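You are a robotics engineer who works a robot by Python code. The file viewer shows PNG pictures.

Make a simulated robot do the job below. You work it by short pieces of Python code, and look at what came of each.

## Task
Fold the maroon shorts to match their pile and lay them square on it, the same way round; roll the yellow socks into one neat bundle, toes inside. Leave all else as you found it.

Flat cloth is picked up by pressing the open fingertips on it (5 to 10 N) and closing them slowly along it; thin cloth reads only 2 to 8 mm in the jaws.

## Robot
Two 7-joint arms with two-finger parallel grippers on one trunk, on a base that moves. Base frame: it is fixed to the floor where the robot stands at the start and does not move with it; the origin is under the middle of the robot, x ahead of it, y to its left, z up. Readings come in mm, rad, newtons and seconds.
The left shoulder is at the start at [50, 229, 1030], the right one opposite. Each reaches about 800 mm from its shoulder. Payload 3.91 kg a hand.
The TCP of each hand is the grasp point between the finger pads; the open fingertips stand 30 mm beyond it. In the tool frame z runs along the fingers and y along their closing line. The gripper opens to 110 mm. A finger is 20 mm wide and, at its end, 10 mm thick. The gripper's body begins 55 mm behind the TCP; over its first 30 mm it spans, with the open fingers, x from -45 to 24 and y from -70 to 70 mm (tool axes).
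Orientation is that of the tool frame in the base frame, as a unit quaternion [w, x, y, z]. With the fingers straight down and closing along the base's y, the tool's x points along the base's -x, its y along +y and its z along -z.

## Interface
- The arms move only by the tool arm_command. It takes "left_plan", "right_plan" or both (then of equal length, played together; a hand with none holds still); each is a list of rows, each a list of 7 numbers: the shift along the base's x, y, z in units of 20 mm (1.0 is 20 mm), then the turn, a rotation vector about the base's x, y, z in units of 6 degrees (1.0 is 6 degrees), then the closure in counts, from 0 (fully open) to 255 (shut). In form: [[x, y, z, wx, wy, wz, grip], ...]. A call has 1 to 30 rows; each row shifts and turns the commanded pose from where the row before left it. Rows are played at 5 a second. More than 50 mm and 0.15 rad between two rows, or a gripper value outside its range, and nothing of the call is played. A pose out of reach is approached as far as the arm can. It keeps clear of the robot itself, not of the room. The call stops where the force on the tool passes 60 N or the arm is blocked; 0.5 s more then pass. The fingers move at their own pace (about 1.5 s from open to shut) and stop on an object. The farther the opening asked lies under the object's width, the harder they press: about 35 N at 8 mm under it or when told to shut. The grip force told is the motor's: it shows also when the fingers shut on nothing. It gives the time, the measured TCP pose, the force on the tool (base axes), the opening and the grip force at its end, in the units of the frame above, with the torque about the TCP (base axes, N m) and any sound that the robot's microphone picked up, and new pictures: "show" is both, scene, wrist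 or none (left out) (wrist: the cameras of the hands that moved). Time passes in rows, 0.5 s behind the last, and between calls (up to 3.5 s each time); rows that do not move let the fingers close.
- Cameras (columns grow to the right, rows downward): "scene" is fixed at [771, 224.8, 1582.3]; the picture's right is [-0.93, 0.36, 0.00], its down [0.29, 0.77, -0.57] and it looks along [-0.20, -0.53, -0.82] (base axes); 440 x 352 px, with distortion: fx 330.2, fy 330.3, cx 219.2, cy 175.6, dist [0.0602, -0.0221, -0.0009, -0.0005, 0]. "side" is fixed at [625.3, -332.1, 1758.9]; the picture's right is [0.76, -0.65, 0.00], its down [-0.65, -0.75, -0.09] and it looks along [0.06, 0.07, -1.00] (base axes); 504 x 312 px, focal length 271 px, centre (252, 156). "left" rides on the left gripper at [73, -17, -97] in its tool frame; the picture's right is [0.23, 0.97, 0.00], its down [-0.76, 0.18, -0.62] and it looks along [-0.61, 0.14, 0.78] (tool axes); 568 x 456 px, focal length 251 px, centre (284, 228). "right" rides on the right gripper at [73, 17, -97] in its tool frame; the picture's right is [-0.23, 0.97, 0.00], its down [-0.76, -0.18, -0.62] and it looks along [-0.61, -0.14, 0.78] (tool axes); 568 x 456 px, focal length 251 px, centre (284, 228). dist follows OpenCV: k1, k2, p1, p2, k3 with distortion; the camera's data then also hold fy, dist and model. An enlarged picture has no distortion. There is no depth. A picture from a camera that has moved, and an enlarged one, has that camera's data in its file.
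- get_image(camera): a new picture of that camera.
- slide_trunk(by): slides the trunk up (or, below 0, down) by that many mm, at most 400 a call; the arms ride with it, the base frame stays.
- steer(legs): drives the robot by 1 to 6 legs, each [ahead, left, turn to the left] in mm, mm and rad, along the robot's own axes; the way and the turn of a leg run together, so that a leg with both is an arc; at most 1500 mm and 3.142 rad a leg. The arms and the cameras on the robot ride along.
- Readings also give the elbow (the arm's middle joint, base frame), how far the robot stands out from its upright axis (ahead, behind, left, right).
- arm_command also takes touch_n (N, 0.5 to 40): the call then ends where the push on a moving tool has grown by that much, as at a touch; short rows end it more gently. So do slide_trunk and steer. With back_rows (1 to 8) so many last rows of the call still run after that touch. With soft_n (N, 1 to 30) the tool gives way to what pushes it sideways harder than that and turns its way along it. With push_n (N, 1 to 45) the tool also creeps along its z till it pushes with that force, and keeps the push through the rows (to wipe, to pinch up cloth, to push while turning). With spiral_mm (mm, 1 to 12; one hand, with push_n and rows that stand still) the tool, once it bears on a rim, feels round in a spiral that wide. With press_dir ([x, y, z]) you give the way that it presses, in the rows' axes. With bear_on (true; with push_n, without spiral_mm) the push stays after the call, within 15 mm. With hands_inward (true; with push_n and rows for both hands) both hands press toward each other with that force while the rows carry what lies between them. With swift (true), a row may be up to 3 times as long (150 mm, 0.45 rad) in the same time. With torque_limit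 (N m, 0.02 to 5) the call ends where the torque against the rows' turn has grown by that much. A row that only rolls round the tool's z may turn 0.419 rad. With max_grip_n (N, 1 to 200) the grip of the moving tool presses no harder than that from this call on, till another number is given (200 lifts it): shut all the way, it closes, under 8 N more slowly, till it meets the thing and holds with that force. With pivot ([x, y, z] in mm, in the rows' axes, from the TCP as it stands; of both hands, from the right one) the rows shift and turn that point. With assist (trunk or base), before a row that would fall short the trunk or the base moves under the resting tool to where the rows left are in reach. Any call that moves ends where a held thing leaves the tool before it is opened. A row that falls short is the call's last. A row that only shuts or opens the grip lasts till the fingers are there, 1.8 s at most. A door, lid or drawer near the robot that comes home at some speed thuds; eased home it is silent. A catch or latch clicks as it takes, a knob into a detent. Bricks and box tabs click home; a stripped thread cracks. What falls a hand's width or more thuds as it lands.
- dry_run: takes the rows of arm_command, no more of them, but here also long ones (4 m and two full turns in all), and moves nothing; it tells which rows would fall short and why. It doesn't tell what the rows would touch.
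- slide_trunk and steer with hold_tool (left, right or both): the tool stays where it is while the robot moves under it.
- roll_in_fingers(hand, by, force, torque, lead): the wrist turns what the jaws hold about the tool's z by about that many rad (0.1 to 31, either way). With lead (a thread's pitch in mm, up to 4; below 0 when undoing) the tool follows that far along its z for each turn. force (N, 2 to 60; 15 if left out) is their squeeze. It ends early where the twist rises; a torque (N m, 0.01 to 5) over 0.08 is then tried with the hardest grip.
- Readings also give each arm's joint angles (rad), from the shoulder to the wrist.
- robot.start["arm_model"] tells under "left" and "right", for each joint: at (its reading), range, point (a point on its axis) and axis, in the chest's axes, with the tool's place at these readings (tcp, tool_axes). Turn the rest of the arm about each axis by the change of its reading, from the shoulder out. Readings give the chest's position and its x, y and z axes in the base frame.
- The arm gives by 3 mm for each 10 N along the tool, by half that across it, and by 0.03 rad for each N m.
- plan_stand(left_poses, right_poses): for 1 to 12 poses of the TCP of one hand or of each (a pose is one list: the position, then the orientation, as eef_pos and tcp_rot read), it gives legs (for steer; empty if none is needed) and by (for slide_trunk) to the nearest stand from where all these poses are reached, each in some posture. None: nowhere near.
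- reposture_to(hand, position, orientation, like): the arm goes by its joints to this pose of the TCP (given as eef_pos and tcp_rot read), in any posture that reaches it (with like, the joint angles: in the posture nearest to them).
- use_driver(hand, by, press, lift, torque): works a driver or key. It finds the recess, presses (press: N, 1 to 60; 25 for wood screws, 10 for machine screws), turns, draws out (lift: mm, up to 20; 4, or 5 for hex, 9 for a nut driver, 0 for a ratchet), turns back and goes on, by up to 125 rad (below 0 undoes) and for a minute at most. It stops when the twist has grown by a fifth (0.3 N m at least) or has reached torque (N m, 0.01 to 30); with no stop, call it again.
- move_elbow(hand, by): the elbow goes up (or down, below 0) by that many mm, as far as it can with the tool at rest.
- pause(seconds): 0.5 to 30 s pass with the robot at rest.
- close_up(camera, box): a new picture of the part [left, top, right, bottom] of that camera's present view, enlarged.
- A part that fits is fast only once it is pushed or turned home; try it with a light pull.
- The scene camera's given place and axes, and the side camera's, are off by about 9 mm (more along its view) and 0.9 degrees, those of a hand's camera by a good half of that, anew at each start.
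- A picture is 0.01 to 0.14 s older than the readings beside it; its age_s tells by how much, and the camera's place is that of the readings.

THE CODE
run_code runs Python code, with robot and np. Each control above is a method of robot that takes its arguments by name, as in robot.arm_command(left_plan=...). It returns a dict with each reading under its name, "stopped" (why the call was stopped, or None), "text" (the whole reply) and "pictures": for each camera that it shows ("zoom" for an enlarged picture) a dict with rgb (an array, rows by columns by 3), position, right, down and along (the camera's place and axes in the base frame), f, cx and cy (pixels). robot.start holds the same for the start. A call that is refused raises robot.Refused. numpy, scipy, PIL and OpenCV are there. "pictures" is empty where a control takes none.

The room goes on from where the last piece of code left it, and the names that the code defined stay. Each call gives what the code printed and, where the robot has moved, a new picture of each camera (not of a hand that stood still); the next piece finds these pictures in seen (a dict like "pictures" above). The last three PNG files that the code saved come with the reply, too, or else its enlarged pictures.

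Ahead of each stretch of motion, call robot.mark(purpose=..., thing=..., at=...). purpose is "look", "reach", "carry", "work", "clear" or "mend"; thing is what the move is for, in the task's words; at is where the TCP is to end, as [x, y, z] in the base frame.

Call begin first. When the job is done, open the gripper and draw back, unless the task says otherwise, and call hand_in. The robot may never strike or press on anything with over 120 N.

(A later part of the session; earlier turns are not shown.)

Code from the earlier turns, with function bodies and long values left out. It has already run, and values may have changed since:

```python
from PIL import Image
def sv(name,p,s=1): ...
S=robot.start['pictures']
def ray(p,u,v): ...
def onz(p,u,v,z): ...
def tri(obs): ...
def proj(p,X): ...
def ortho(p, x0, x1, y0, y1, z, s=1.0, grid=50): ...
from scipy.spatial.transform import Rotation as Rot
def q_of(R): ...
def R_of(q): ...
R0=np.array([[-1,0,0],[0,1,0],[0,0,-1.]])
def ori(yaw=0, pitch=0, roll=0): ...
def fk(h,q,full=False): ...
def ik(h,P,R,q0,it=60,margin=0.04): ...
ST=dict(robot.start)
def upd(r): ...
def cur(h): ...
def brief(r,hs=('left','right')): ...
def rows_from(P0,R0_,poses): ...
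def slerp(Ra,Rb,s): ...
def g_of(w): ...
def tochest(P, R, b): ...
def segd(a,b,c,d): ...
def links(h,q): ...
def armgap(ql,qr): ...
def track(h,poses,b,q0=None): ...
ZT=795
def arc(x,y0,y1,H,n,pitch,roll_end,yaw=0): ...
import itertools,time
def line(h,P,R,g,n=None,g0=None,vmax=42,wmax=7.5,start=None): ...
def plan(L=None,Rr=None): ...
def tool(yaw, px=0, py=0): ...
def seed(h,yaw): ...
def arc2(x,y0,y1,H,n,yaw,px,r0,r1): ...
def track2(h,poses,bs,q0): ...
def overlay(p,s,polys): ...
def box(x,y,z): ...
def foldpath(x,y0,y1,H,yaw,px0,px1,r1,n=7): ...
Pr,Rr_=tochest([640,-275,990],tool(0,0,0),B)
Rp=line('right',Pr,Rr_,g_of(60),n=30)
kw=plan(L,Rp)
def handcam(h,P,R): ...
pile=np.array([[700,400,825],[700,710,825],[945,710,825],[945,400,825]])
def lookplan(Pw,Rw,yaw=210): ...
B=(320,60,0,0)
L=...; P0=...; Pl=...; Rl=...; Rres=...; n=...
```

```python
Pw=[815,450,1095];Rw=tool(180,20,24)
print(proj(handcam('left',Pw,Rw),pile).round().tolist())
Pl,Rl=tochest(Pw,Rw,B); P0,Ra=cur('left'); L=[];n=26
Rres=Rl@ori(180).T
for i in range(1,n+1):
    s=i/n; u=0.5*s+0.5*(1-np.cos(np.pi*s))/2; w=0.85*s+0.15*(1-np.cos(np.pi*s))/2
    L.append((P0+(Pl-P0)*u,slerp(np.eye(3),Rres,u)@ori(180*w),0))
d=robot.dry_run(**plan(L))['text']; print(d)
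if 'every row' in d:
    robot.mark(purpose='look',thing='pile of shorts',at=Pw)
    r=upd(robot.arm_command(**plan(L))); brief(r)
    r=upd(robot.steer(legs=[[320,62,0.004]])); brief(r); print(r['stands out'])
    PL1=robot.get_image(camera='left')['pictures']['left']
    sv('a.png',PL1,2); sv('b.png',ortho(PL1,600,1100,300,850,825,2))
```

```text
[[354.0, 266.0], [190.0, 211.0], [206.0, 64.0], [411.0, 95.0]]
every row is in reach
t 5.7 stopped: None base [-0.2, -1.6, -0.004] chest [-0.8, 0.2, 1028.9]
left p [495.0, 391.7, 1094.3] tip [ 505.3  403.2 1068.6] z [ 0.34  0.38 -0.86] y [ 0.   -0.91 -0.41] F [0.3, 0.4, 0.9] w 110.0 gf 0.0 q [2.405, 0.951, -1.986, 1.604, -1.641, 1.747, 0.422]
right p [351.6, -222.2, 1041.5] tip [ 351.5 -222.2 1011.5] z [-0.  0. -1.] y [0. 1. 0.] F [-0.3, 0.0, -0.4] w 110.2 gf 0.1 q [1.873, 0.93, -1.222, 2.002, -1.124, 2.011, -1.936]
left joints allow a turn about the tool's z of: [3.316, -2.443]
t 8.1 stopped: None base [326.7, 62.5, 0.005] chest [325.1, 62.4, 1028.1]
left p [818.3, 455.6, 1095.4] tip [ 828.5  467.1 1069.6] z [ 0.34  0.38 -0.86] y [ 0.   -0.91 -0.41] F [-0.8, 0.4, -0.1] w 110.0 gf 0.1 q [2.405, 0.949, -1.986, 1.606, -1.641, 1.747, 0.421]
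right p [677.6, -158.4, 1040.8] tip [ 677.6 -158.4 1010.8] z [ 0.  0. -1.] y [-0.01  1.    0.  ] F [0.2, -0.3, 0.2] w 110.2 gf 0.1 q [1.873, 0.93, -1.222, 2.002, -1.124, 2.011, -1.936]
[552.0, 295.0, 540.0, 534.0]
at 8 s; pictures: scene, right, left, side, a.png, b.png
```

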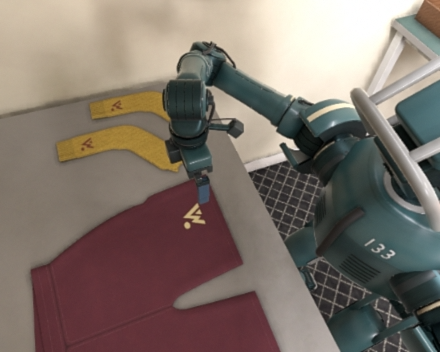

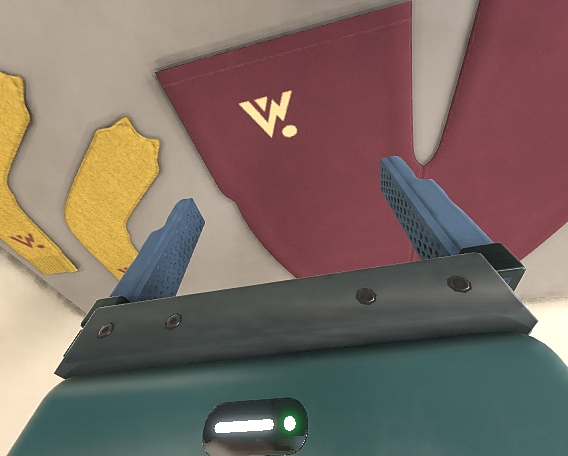

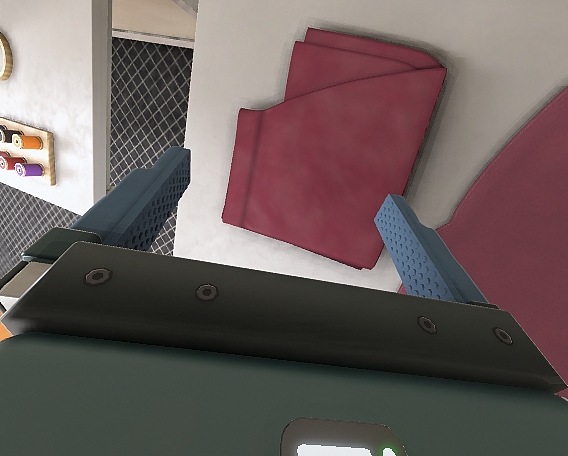

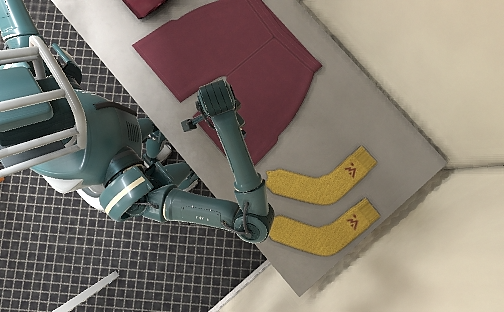

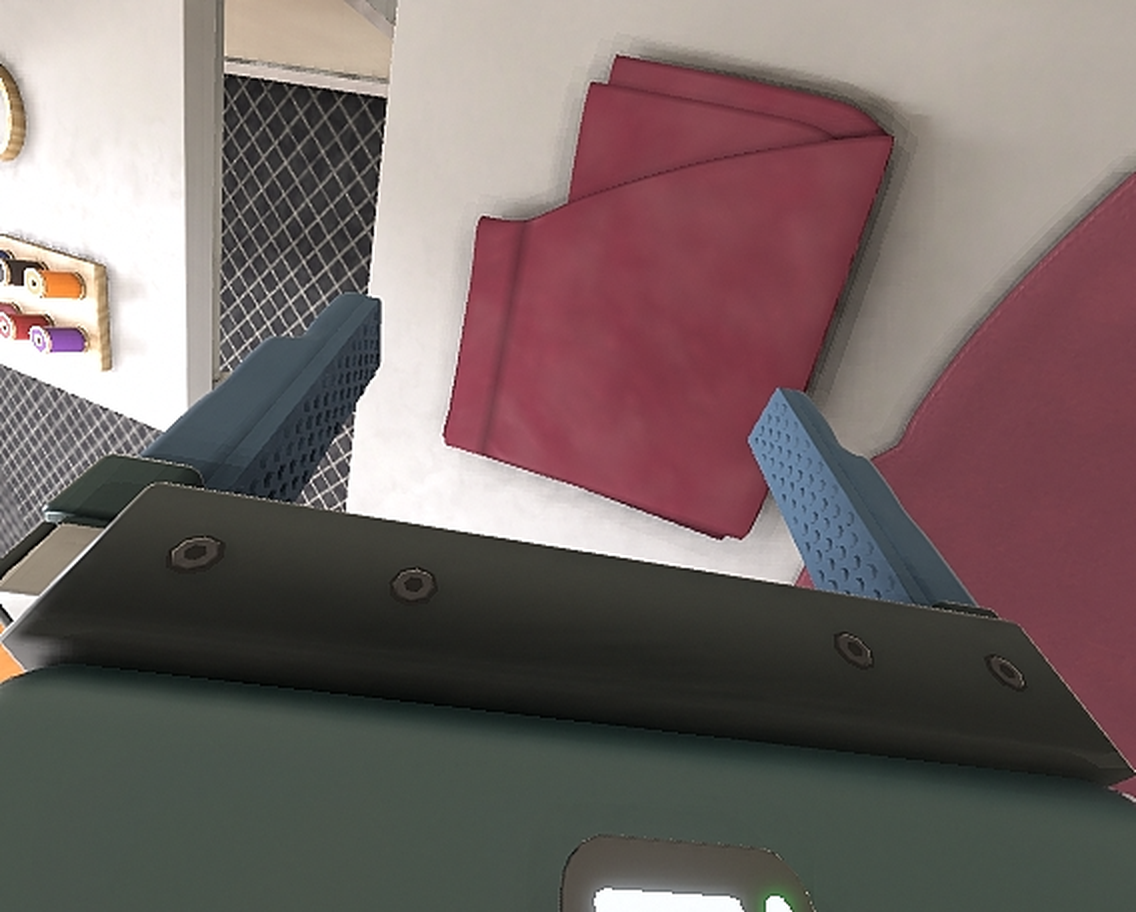

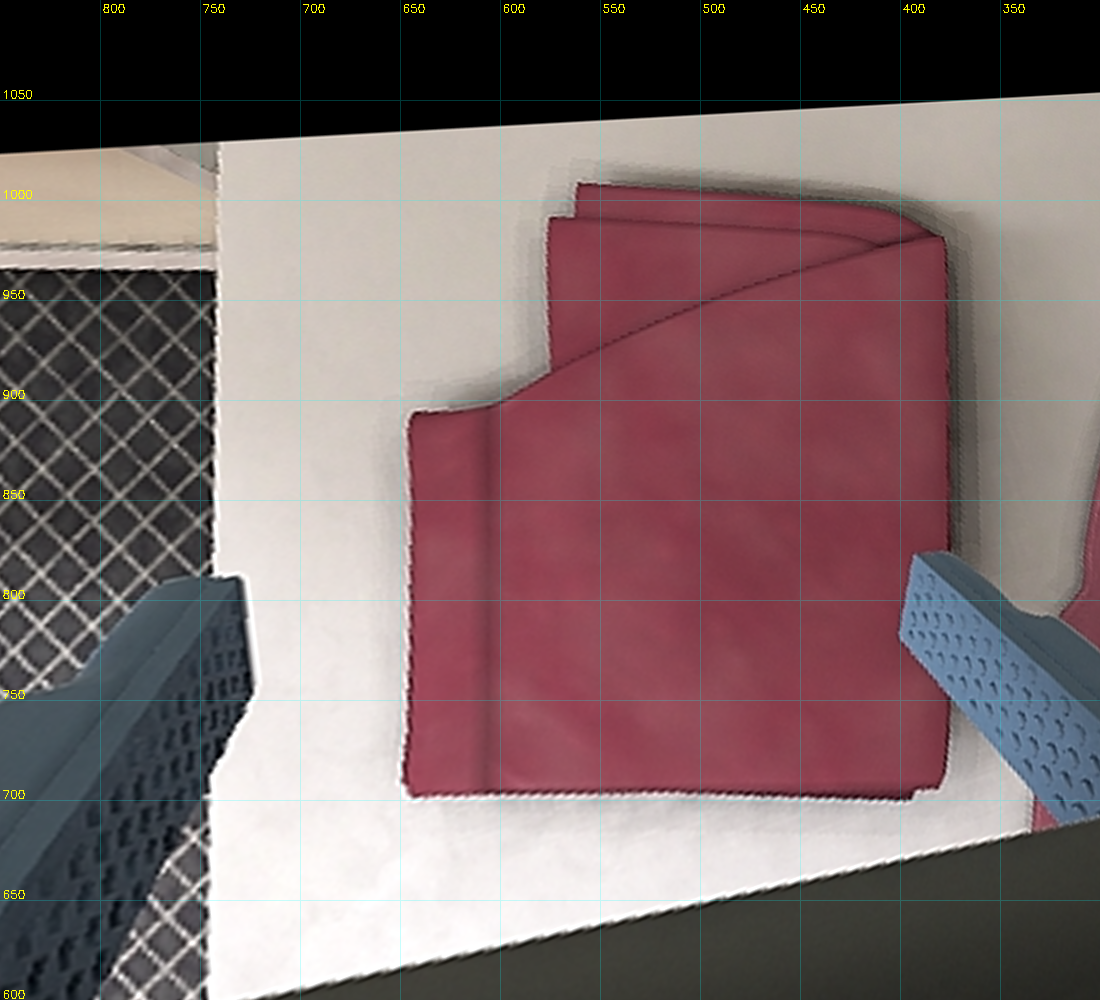

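```python
ZA=robot.close_up(camera='left',box=[270,10,460,135])['pictures']['zoom']; sv('a.png',ZA,2.2)
ZB=robot.close_up(camera='left',box=[205,80,330,250])['pictures']['zoom']; sv('b.png',ZB,2.2)
ZC=robot.close_up(camera='left',box=[210,10,470,280])['pictures']['zoom']; sv('c.png',ZC,2.4)
PR1=robot.get_image(camera='right')['pictures']['right']
```

```text
at 8 s; pictures: a.png, b.png, c.png
```

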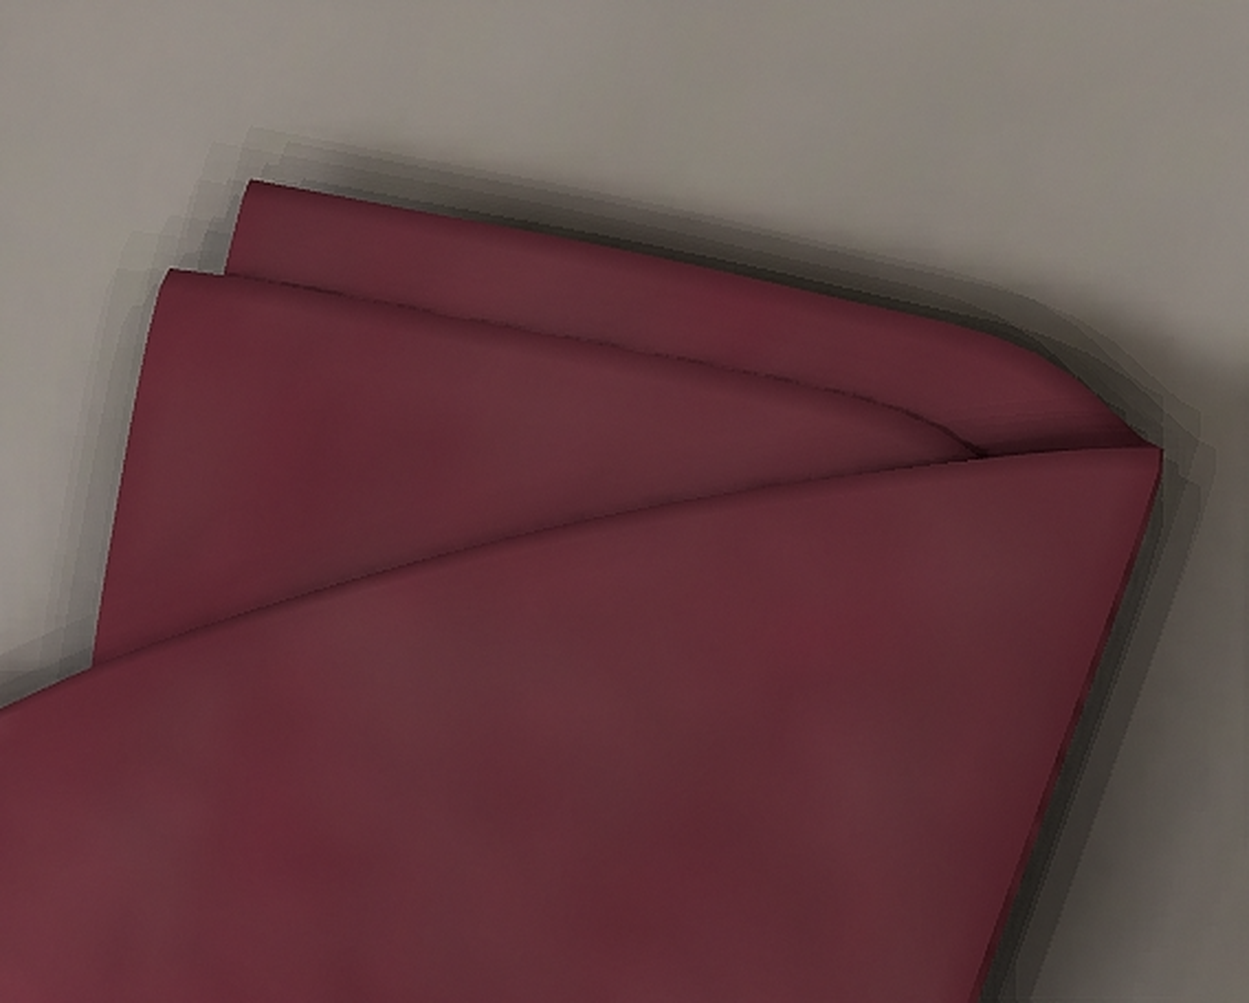

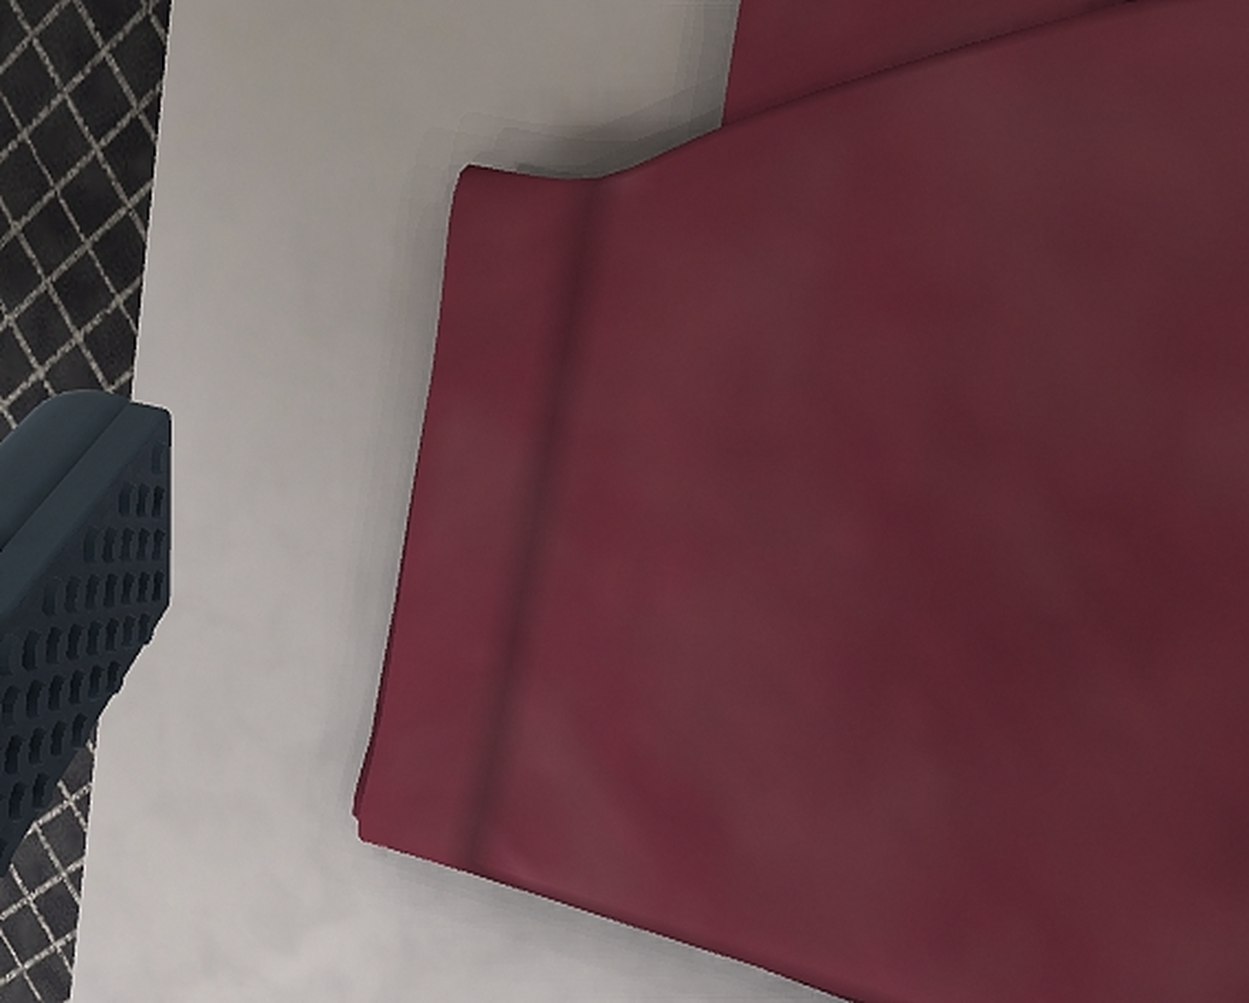

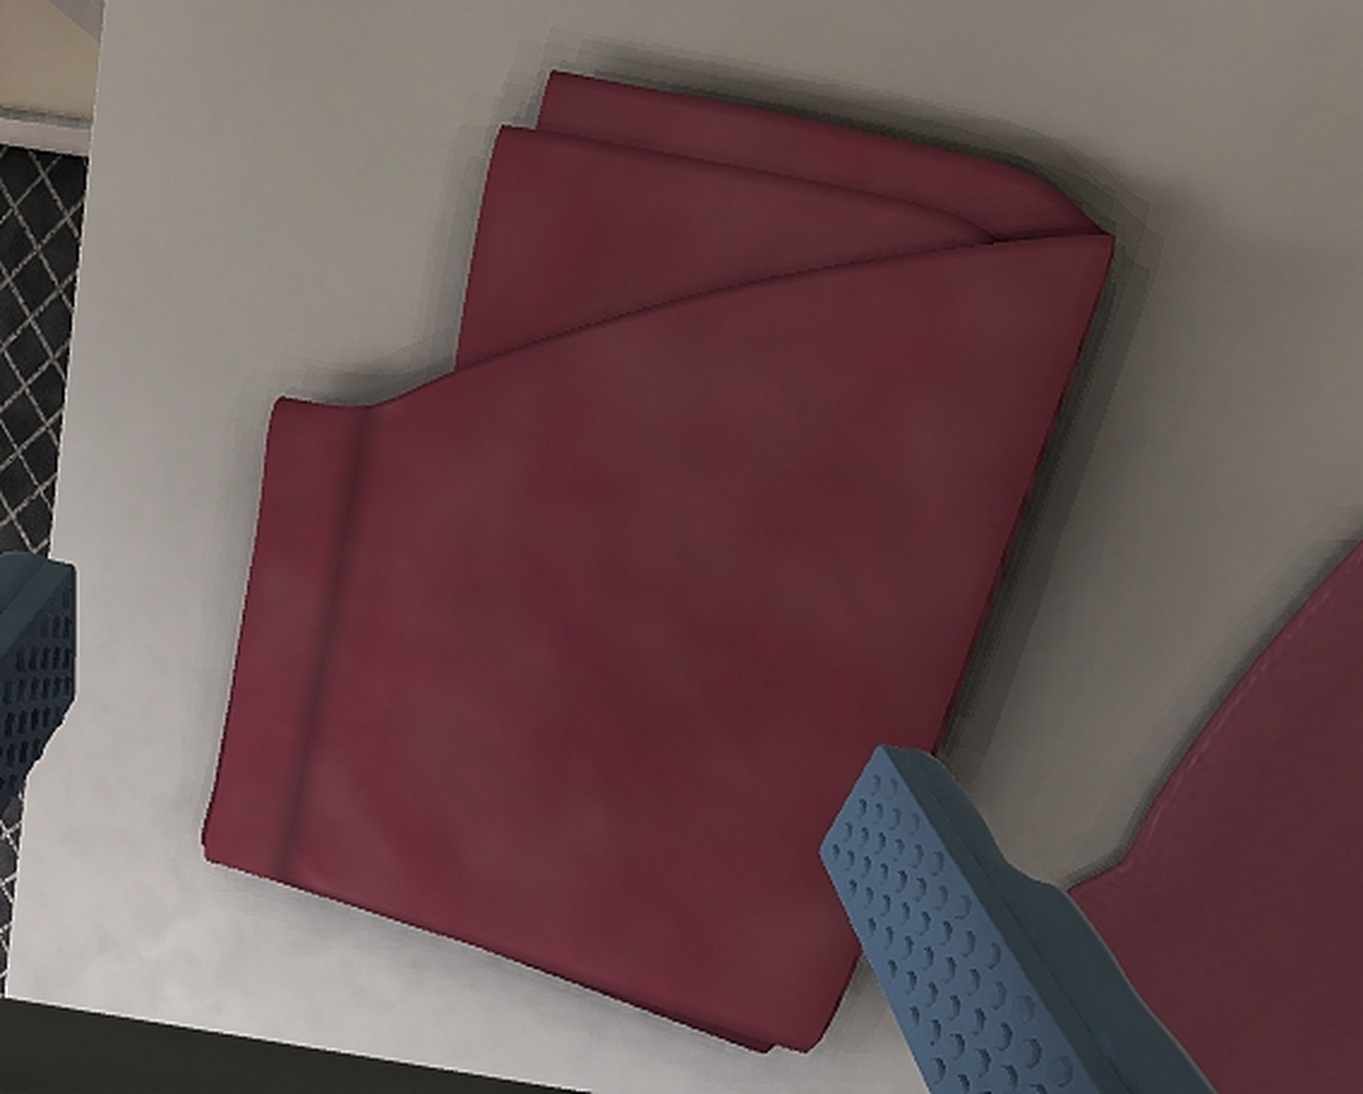

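```python
ZS=robot.close_up(camera='side',box=[110,0,180,40])['pictures']['zoom']; sv('a.png',ZS,2)
print('near right top',tri([(ZS,452/2,245/2),(ZC,808/2.4,1050/2.4)]))
print('near right bottom',tri([(ZS,412/2,280/2),(ZC,768/2.4,1050/2.4)]))
im=Image.fromarray(S['left']['rgb']).crop((470,260,568,340)).resize((980,800),Image.LANCZOS); im.save('b.png')
print('near left top',tri([(S['left'],548,299),(ZC,207/2.4,858/2.4)]))
print('near left bot',tri([(S['left'],547,294),(ZC,203/2.4,840/2.4)]))
# shorts by right hand cam
print('hemR_out',tri([(PR1,155,72),(S['side'],731/3,528/3),(S['scene'],618/3,524/3)]))
print('hemR_out2',tri([(PR1,155,72),(S['right'],278,257),(S['left'],20,151)]))
print('crotch',tri([(PR1,423,165),(S['side'],679/3,232/3),(S['scene'],519/3,915/3)]))
print('notchL', onz(ZC,1070/2.4,888/2.4,795),onz(ZC,1125/2.4,858/2.4,795))
sv('c.png',ortho(PR1,500,1150,-750,350,795,1.3))
```

```text
near right top (array([709.9 , 379.8 , 829.37]), [1.3, 1.3])
near right bottom (array([697.92, 391.85, 812.63]), [1.2, 1.2])
near left top (array([696.16, 650.37, 824.78]), [7.2, 7.2])
near left bot (array([697.34, 663.37, 809.27]), [7.9, 7.9])
hemR_out (array([ 613.11, -296.92,  793.83]), [2.7, 3.4, 0.7])
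hemR_out2 (array([ 608.4 , -295.33,  799.39]), [2.2, 1.3, 2.9])
crotch (array([801.39,  17.54, 800.34]), [3.3, 1.8, 1.6])
notchL [787.8 311.4 795. ] [803.35 298.97 795.  ]
at 8 s; pictures: a.png, b.png, c.png
```

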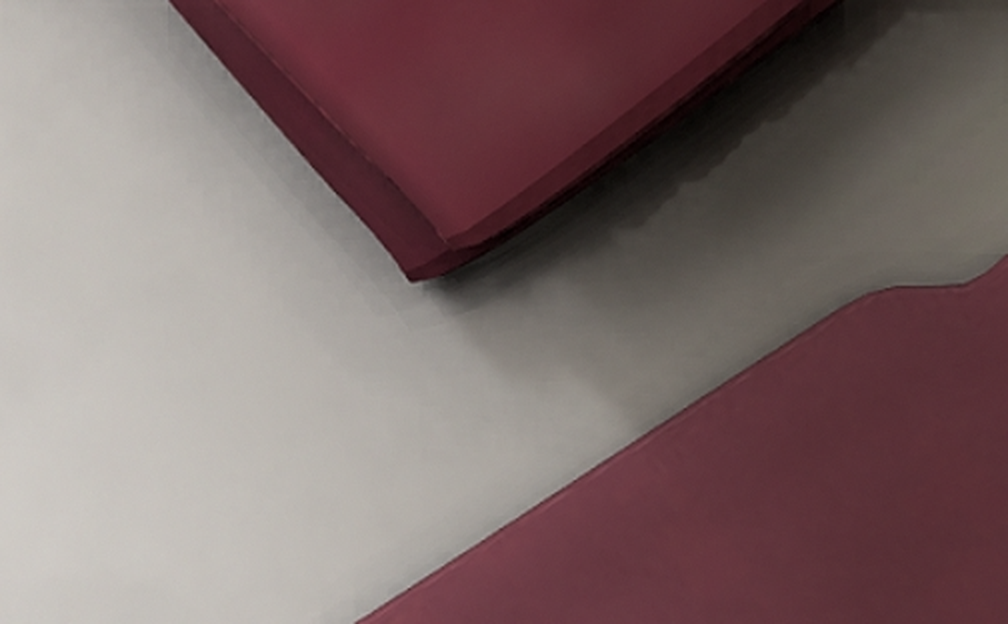

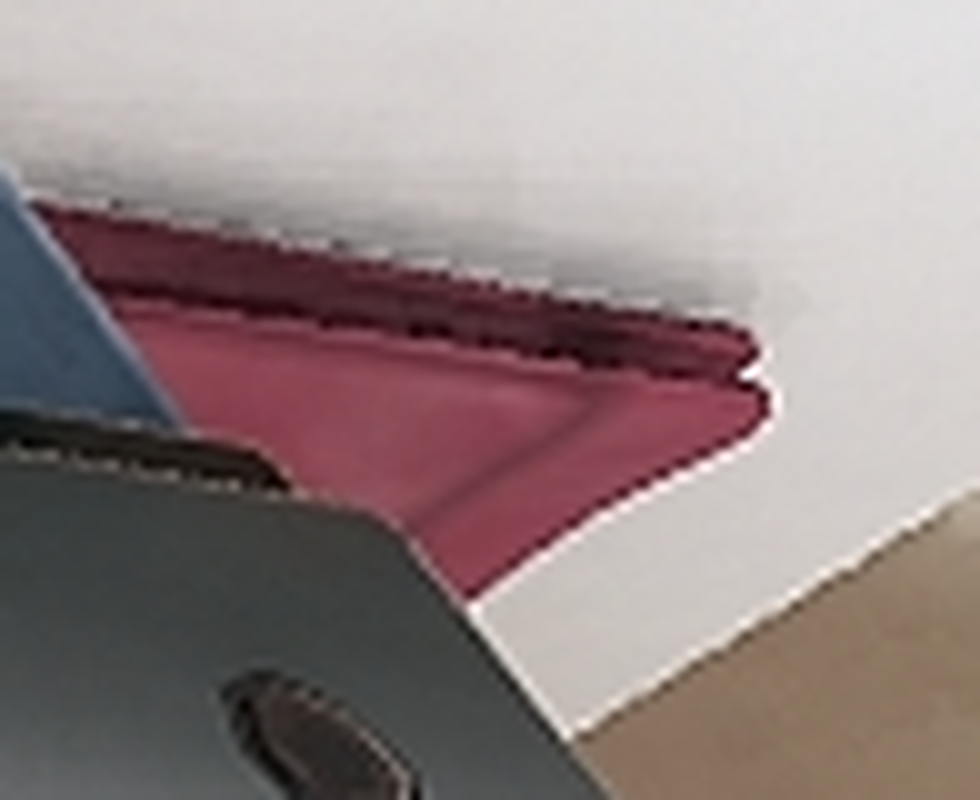

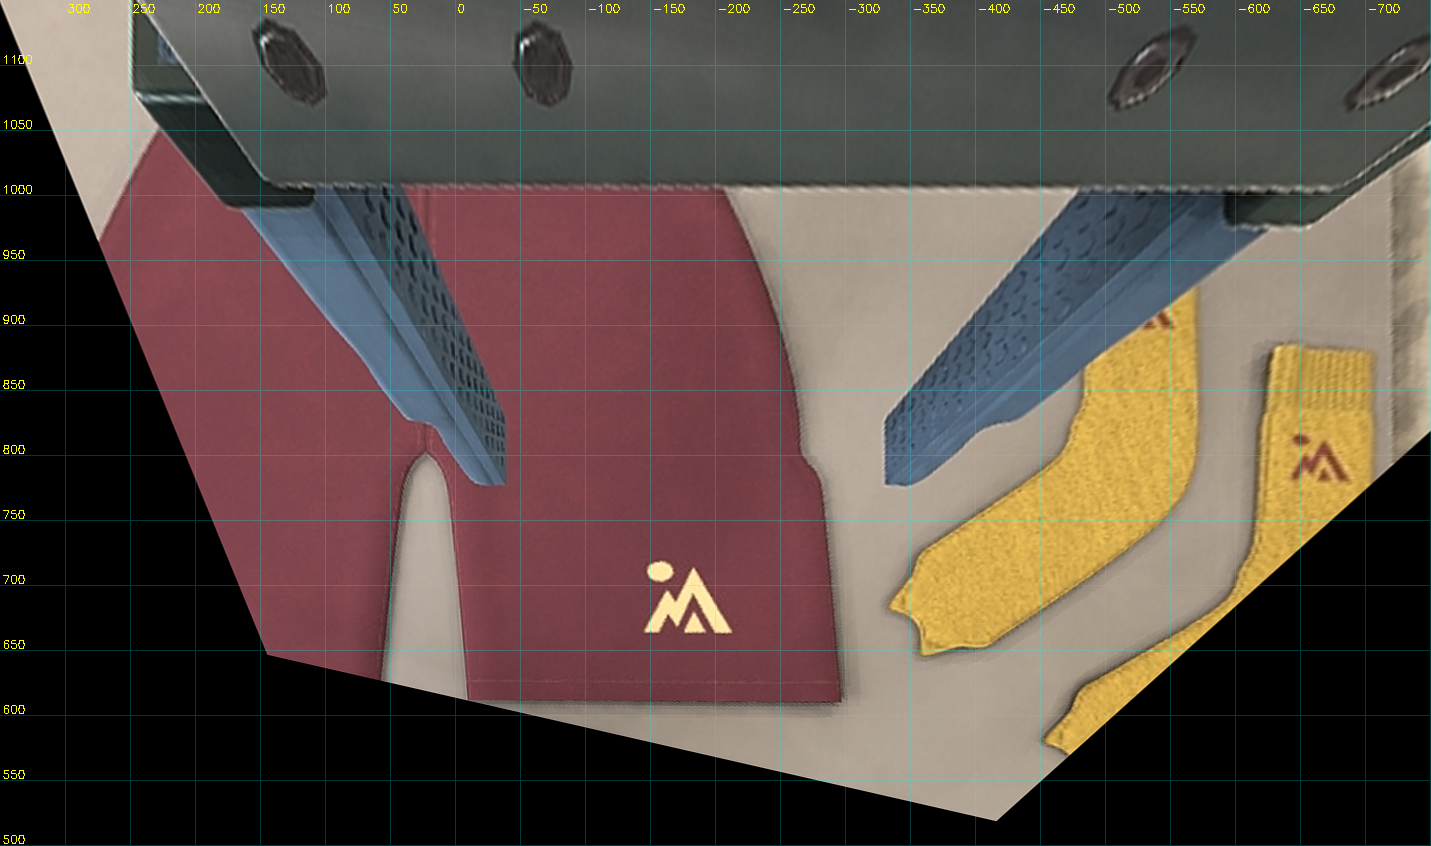

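```python
print('side table foot',onz(S['scene'],345,151,0),'baseboard',onz(S['scene'],250,172,0),onz(S['scene'],400,128,0))
print('table leg feet',onz(S['right'],190,128,0),onz(S['right'],547,40,0),onz(S['left'],437,117,0),onz(S['left'],82,12,0))
def tp(tip,R): return (np.array(tip,float)-30*R[:,2],R)
t=time.time();res=[]
for hd,by0,dy,pf,cz in itertools.product((25,35),(-20,-70),(220,280),(30,40),(1028,)):
    b0=(325,by0,hd,cz); b1=(325,by0-dy,hd,cz); h=dy/2
    bs=[b0]*3+[b1]*3
    far=[tp([1070,190,ZT],tool(-180,pf,0)),tp([1070,158,ZT],tool(-180,pf,0)),tp([1070,20+h,ZT+60],tool(-180,pf,15)),tp([1070,20-h,ZT+60],tool(-180,pf,15)),tp([1070,-118,ZT+20],tool(-180,pf,30)),tp([1060,-150,ZT+50],tool(-180,pf,30))]
    near=[tp([637,305,ZT],tool(180,0,0)),tp([637,274,ZT],tool(180,0,0)),tp([637,20+h,ZT+170],tool(180,0,15)),tp([637,20-h,ZT+170],tool(180,0,15)),tp([637,-234,ZT+20],tool(180,0,30)),tp([637,-265,ZT+50],tool(180,0,30))]
    qf,ef=track2('right',far,bs,seed('right',-180-hd)); qn,en=track2('left',near,bs,seed('left',180-hd))
    gap=min(armgap(c,a) for a,c in zip(qf,qn))
    res.append((round(float(ef.max()+en.max()),1),hd,by0,dy,pf,ef.round().tolist(),en.round().tolist(),round(gap)))
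for r_ in sorted(res): print(r_)
```

```text
side table foot [-394.71 -684.68    0.  ] baseboard [ 205.78 -748.25    0.  ] [-816.65 -720.23    0.  ]
table leg feet [ 519.22 -686.2     0.  ] [529.53 717.72   0.  ] [533.57 737.46   0.  ] [ 509.37 -658.24    0.  ]
(13.5, 35, -70, 280, 40, [0.0, 0.0, 0.0, 0.0, 0.0, 0.0], [0.0, 0.0, 0.0, 0.0, 0.0, 13.0], 38)
(35.2, 25, -20, 280, 30, [24.0, 3.0, 0.0, 0.0, 0.0, 0.0], [0.0, 0.0, 0.0, 0.0, 0.0, 11.0], 11)
(57.3, 25, -70, 280, 30, [57.0, 36.0, 3.0, 3.0, 0.0, 0.0], [0.0, 0.0, 0.0, 0.0, 0.0, 0.0], 18)
(61.1, 35, -20, 280, 40, [0.0, 0.0, 0.0, 0.0, 0.0, 0.0], [0.0, 0.0, 0.0, 0.0, 31.0, 61.0], 41)
(61.2, 35, -20, 280, 30, [0.0, 0.0, 0.0, 0.0, 0.0, 0.0], [0.0, 0.0, 0.0, 0.0, 31.0, 61.0], 40)
(70.9, 35, -70, 220, 40, [0.0, 0.0, 0.0, 0.0, 0.0, 0.0], [0.0, 0.0, 0.0, 0.0, 41.0, 71.0], 44)
(73.3, 25, -70, 280, 40, [36.0, 26.0, 19.0, 19.0, 42.0, 73.0], [0.0, 0.0, 0.0, 0.0, 0.0, 0.0], -75)
(94.0, 25, -20, 220, 30, [24.0, 3.0, 0.0, 0.0, 0.0, 0.0], [0.0, 0.0, 0.0, 0.0, 40.0, 70.0], 23)
(99.5, 25, -70, 220, 30, [57.0, 36.0, 14.0, 14.0, 54.0, 78.0], [0.0, 0.0, 0.0, 0.0, 0.0, 21.0], -73)
(103.9, 35, -70, 280, 30, [15.0, 6.0, 37.0, 37.0, 64.0, 90.0], [0.0, 0.0, 0.0, 0.0, 0.0, 13.0], -55)
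(112.4, 25, -20, 280, 40, [1.0, 20.0, 50.0, 50.0, 73.0, 101.0], [0.0, 0.0, 0.0, 0.0, 0.0, 11.0], -84)
(121.1, 35, -20, 220, 40, [0.0, 0.0, 0.0, 0.0, 0.0, 0.0], [0.0, 0.0, 0.0, 0.0, 89.0, 121.0], 54)
(121.3, 35, -20, 220, 30, [0.0, 0.0, 0.0, 0.0, 0.0, 0.0], [0.0, 0.0, 0.0, 0.0, 89.0, 121.0], 52)
(126.9, 25, -70, 220, 40, [36.0, 26.0, 38.0, 38.0, 78.0, 106.0], [0.0, 0.0, 0.0, 0.0, 0.0, 21.0], -82)
(188.1, 35, -70, 220, 30, [15.0, 6.0, 55.0, 55.0, 94.0, 117.0], [0.0, 0.0, 0.0, 0.0, 41.0, 71.0], -40)
(198.2, 25, -20, 220, 40, [1.0, 20.0, 67.0, 67.0, 104.0, 128.0], [0.0, 0.0, 0.0, 0.0, 40.0, 70.0], -75)
at 8 s; pictures: none, as the robot has not moved
```

```python
def leg_to(x,y,hd):
    bx,by,bh=ST['robot x, y, heading']; th=np.radians(hd)-bh
    d=np.array([[np.cos(bh),np.sin(bh)],[-np.sin(bh),np.cos(bh)]])@np.array([x-bx,y-by])
    if abs(th)>1e-4:
        V=np.array([[np.sin(th)/th,-(1-np.cos(th))/th],[(1-np.cos(th))/th,np.sin(th)/th]]); d=np.linalg.solve(V,d)
    return [float(d[0]),float(d[1]),float(th)]
lg=leg_to(322,-50,32); print(lg)
robot.mark(purpose='reach',thing='maroon shorts',at=[1070,190,825])
r=upd(robot.steer(legs=[lg])); brief(r); print(r['stands out'])
def yaw_of(R):
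    # twist about vertical of the tool relative to ori(0)
    q=Rot.from_matrix(R@R0.T).as_quat(); return np.degrees(2*np.arctan2(q[2],q[3]))
def swing(h,P,R,dyaw_hint,g,n,bulge=(0,0,0),g0=None):
    P0,Ra=cur(h); y0=yaw_of(Ra); y1=yaw_of(R); dy=y1-y0; dy+=360*np.round((dyaw_hint-dy)/360)
    Ta=Ra@ori(y0).T; Tb=R@ori(y1).T; out=[]
    for i in range(1,n+1):
        s=i/n; u=0.4*s+0.6*(1-np.cos(np.pi*s))/2; w=0.85*s+0.15*(1-np.cos(np.pi*s))/2
        out.append((P0+(np.asarray(P)-P0)*u+np.array(bulge)*np.sin(np.pi*u),slerp(Ta,Tb,u)@ori(y0+dy*w),g))
    return out
Rp=swing('right',*tp([1055,188,ZT+55],tool(-180,35,0)),-212,g_of(52),30,bulge=(0,-30,30))
L=swing('left',*tp([637,300,ZT+55],tool(180,0,0)),-32,g_of(52),30,bulge=(0,0,20))
print(robot.dry_run(**plan(L,Rp))['text'])
```

```text
[-36.25517787343211, -108.13236353342892, 0.5535053606381855]
t 14.2 stopped: stopped in leg 1: the robot was blocked (the scanner: something stands in the base's way); the commanded pose is now the measured one base [317.5, -44.6, 0.514] chest [318.7, -41.4, 1029.2]
left p [555.5, 543.6, 1094.5] tip [ 558.7  558.6 1068.7] z [ 0.11  0.5  -0.86] y [ 0.45 -0.79 -0.41] F [1.5, -0.1, 0.9] w 110.0 gf 0.1 q [2.405, 0.949, -1.986, 1.606, -1.641, 1.747, 0.421]
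right p [734.2, -61.4, 1040.8] tip [ 734.2  -61.3 1010.8] z [-0.  0. -1.] y [-0.49  0.87  0.  ] F [0.6, 0.1, 0.0] w 110.2 gf 0.1 q [1.873, 0.93, -1.222, 2.002, -1.124, 2.011, -1.936]
stops so far: 1 | stopped in leg 1: the robot was blocked (the scanner: something stands in the base's way); the commanded pose is now the measured one
[551.0, 295.0, 540.0, 534.0]
every row is in reach
at 14 s; pictures: scene, right, left, side
```

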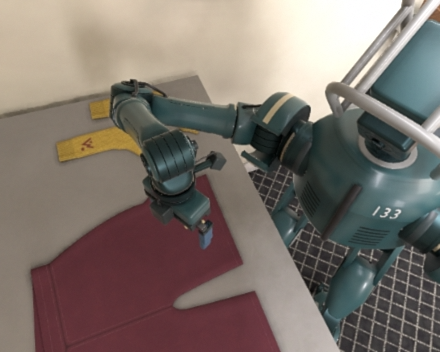

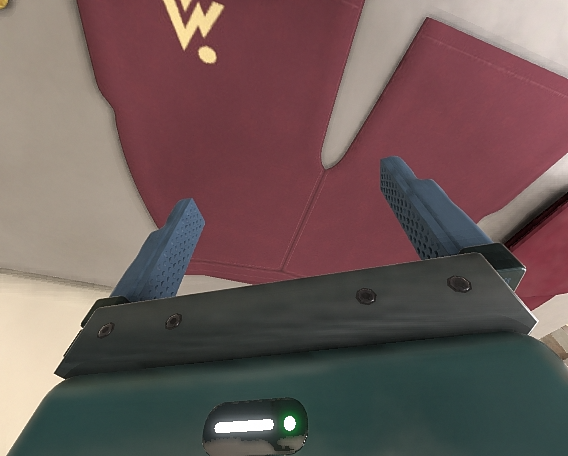

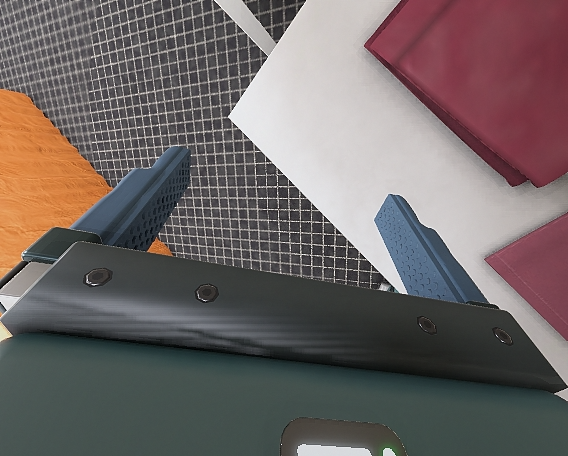

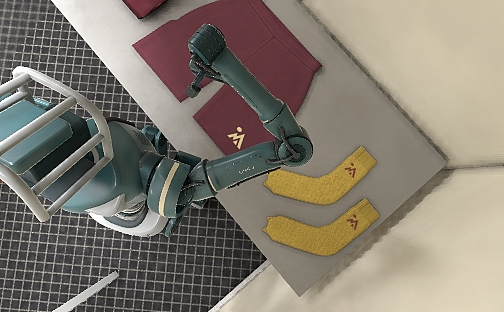

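```python
PL2=seen['left']; PR2=seen['right']
ZD=robot.close_up(camera='left',box=[350,0,568,200])['pictures']['zoom']; sv('a.png',ZD,2.3)
sv('b.png',ortho(PL2,450,950,200,800,793,2))
sv('c.png',ortho(PR2,550,1200,-350,400,795,1.5))
```

```text
at 14 s; pictures: a.png, b.png, c.png
```

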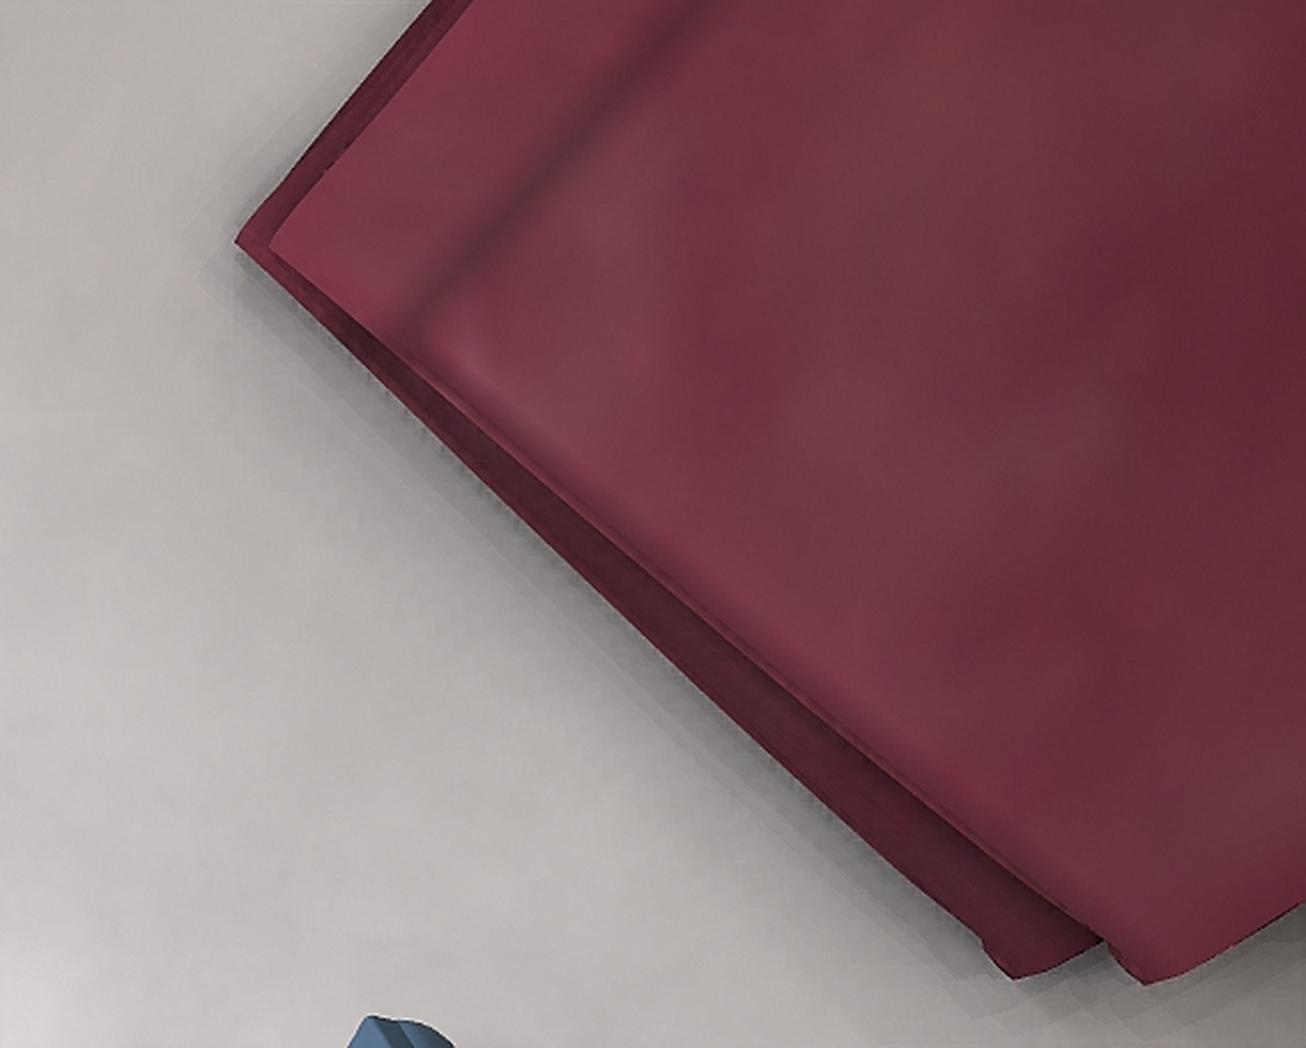

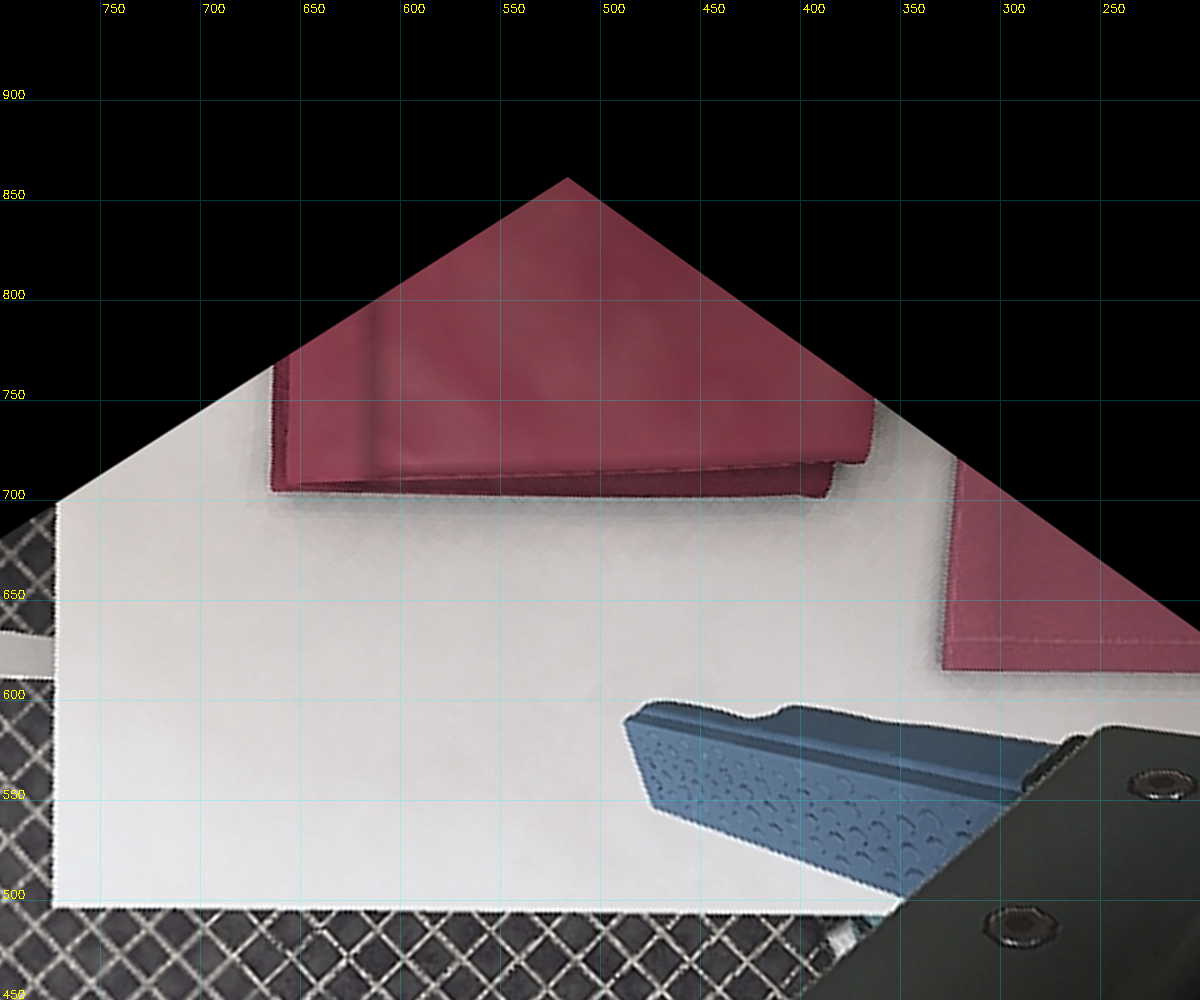

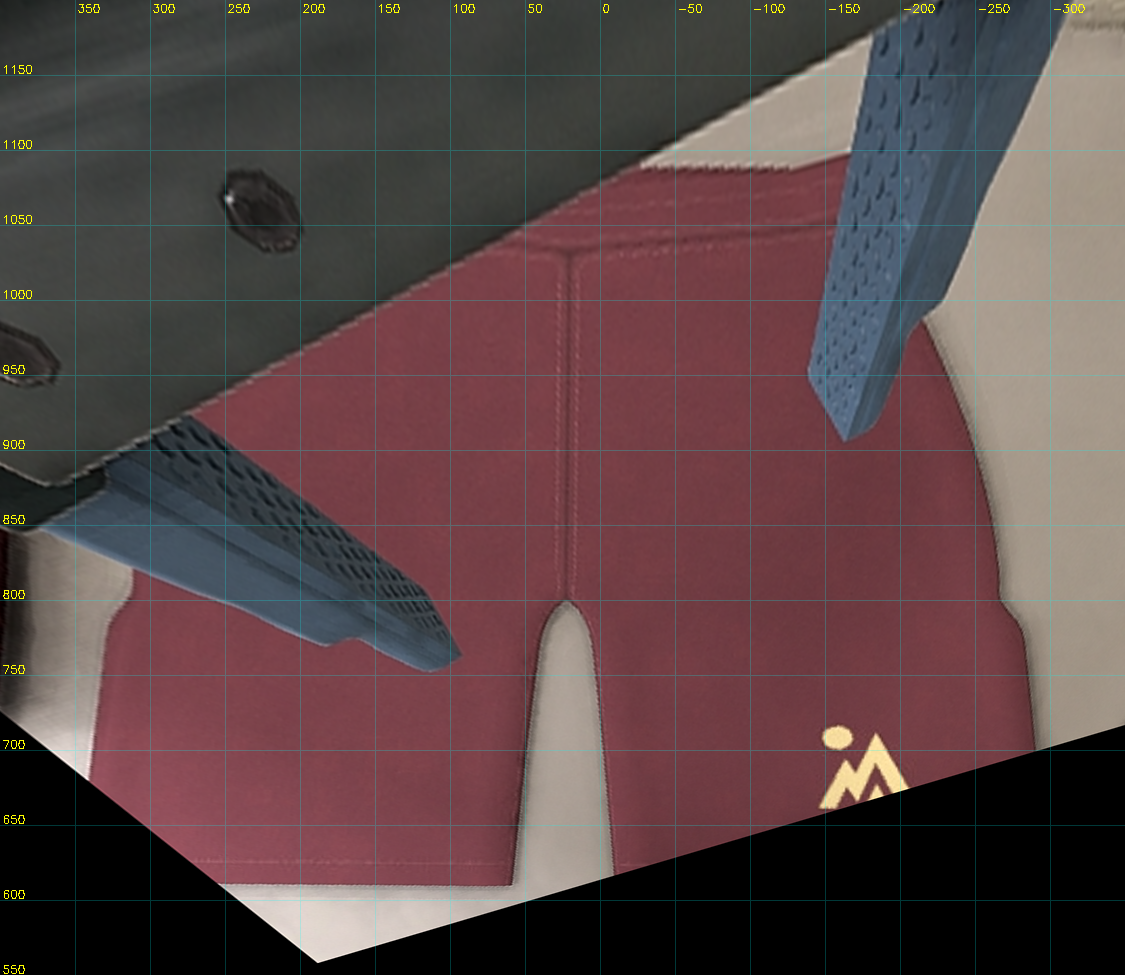

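```python
Rp=swing('right',*tp([1052,186,ZT+50],tool(-180,35,0)),-210,g_of(56),30,bulge=(0,-30,30))
L=swing('left',*tp([637,298,ZT+50],tool(180,0,0)),-30,g_of(56),30,bulge=(0,0,20))
d=robot.dry_run(**plan(L,Rp))['text']; print(d)
d2=robot.dry_run(**plan(L[::3][:-1]+[L[-1],tp([637,298,ZT],tool(180,0,0))+(128,)],Rp[::3][:-1]+[Rp[-1],tp([1068,186,ZT],tool(-180,35,0))+(128,)]))['text']; print(d2)
if 'every row' in d:
    robot.mark(purpose='reach',thing='maroon shorts',at=[637,298,875])
    r=upd(robot.arm_command(**plan(L,Rp),show='wrist')); brief(r)
    PL3=r['pictures']['left'];PR3=r['pictures']['right']
    sv('a.png',ortho(PL3,560,760,200,420,797,4,grid=20)); sv('b.png',ortho(PR3,980,1180,80,300,800,4,grid=20))
```

```text
every row is in reach
right hand would fall short: row 11 (row 11: joint 4 at its end (1 is at the shoulder); short by 18.0 mm and 0.0 rad; no clear posture reaches the last pose from here; it does with the base 100.0 mm ahead and 0.0 to the left; it does with the tool turned by [0.297, -0.367, 0.209] rad about the base axes; with assist the robot looks for a place from which the rows are in reach)
t 20.6 stopped: None base [317.5, -44.6, 0.514] chest [318.6, -41.4, 1029.0]
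left p [638.5, 298.1, 875.5] tip [638.5 298.  845.5] z [ 0. -0. -1.] y [ 0.01 -1.    0.  ] F [0.2, 0.0, 0.4] w 55.8 gf 0.0 q [1.934, 0.62, -1.918, 1.812, -1.312, 1.382, 0.606]
right p [1033.3, 186.1, 870.5] tip [1050.5  186.1  845.9] z [ 0.57 -0.   -0.82] y [-0. -1. -0.] F [-0.1, 0.1, -0.2] w 55.5 gf 0.0 q [1.599, 0.002, -1.717, 0.438, -1.948, 1.197, 1.058]
left joints allow a turn about the tool's z of: [3.491, -2.618] | right joints allow a turn about the tool's z of: [1.92, -4.014] | stops so far: 1
at 21 s; pictures: scene, right, left, side, a.png, b.png
```

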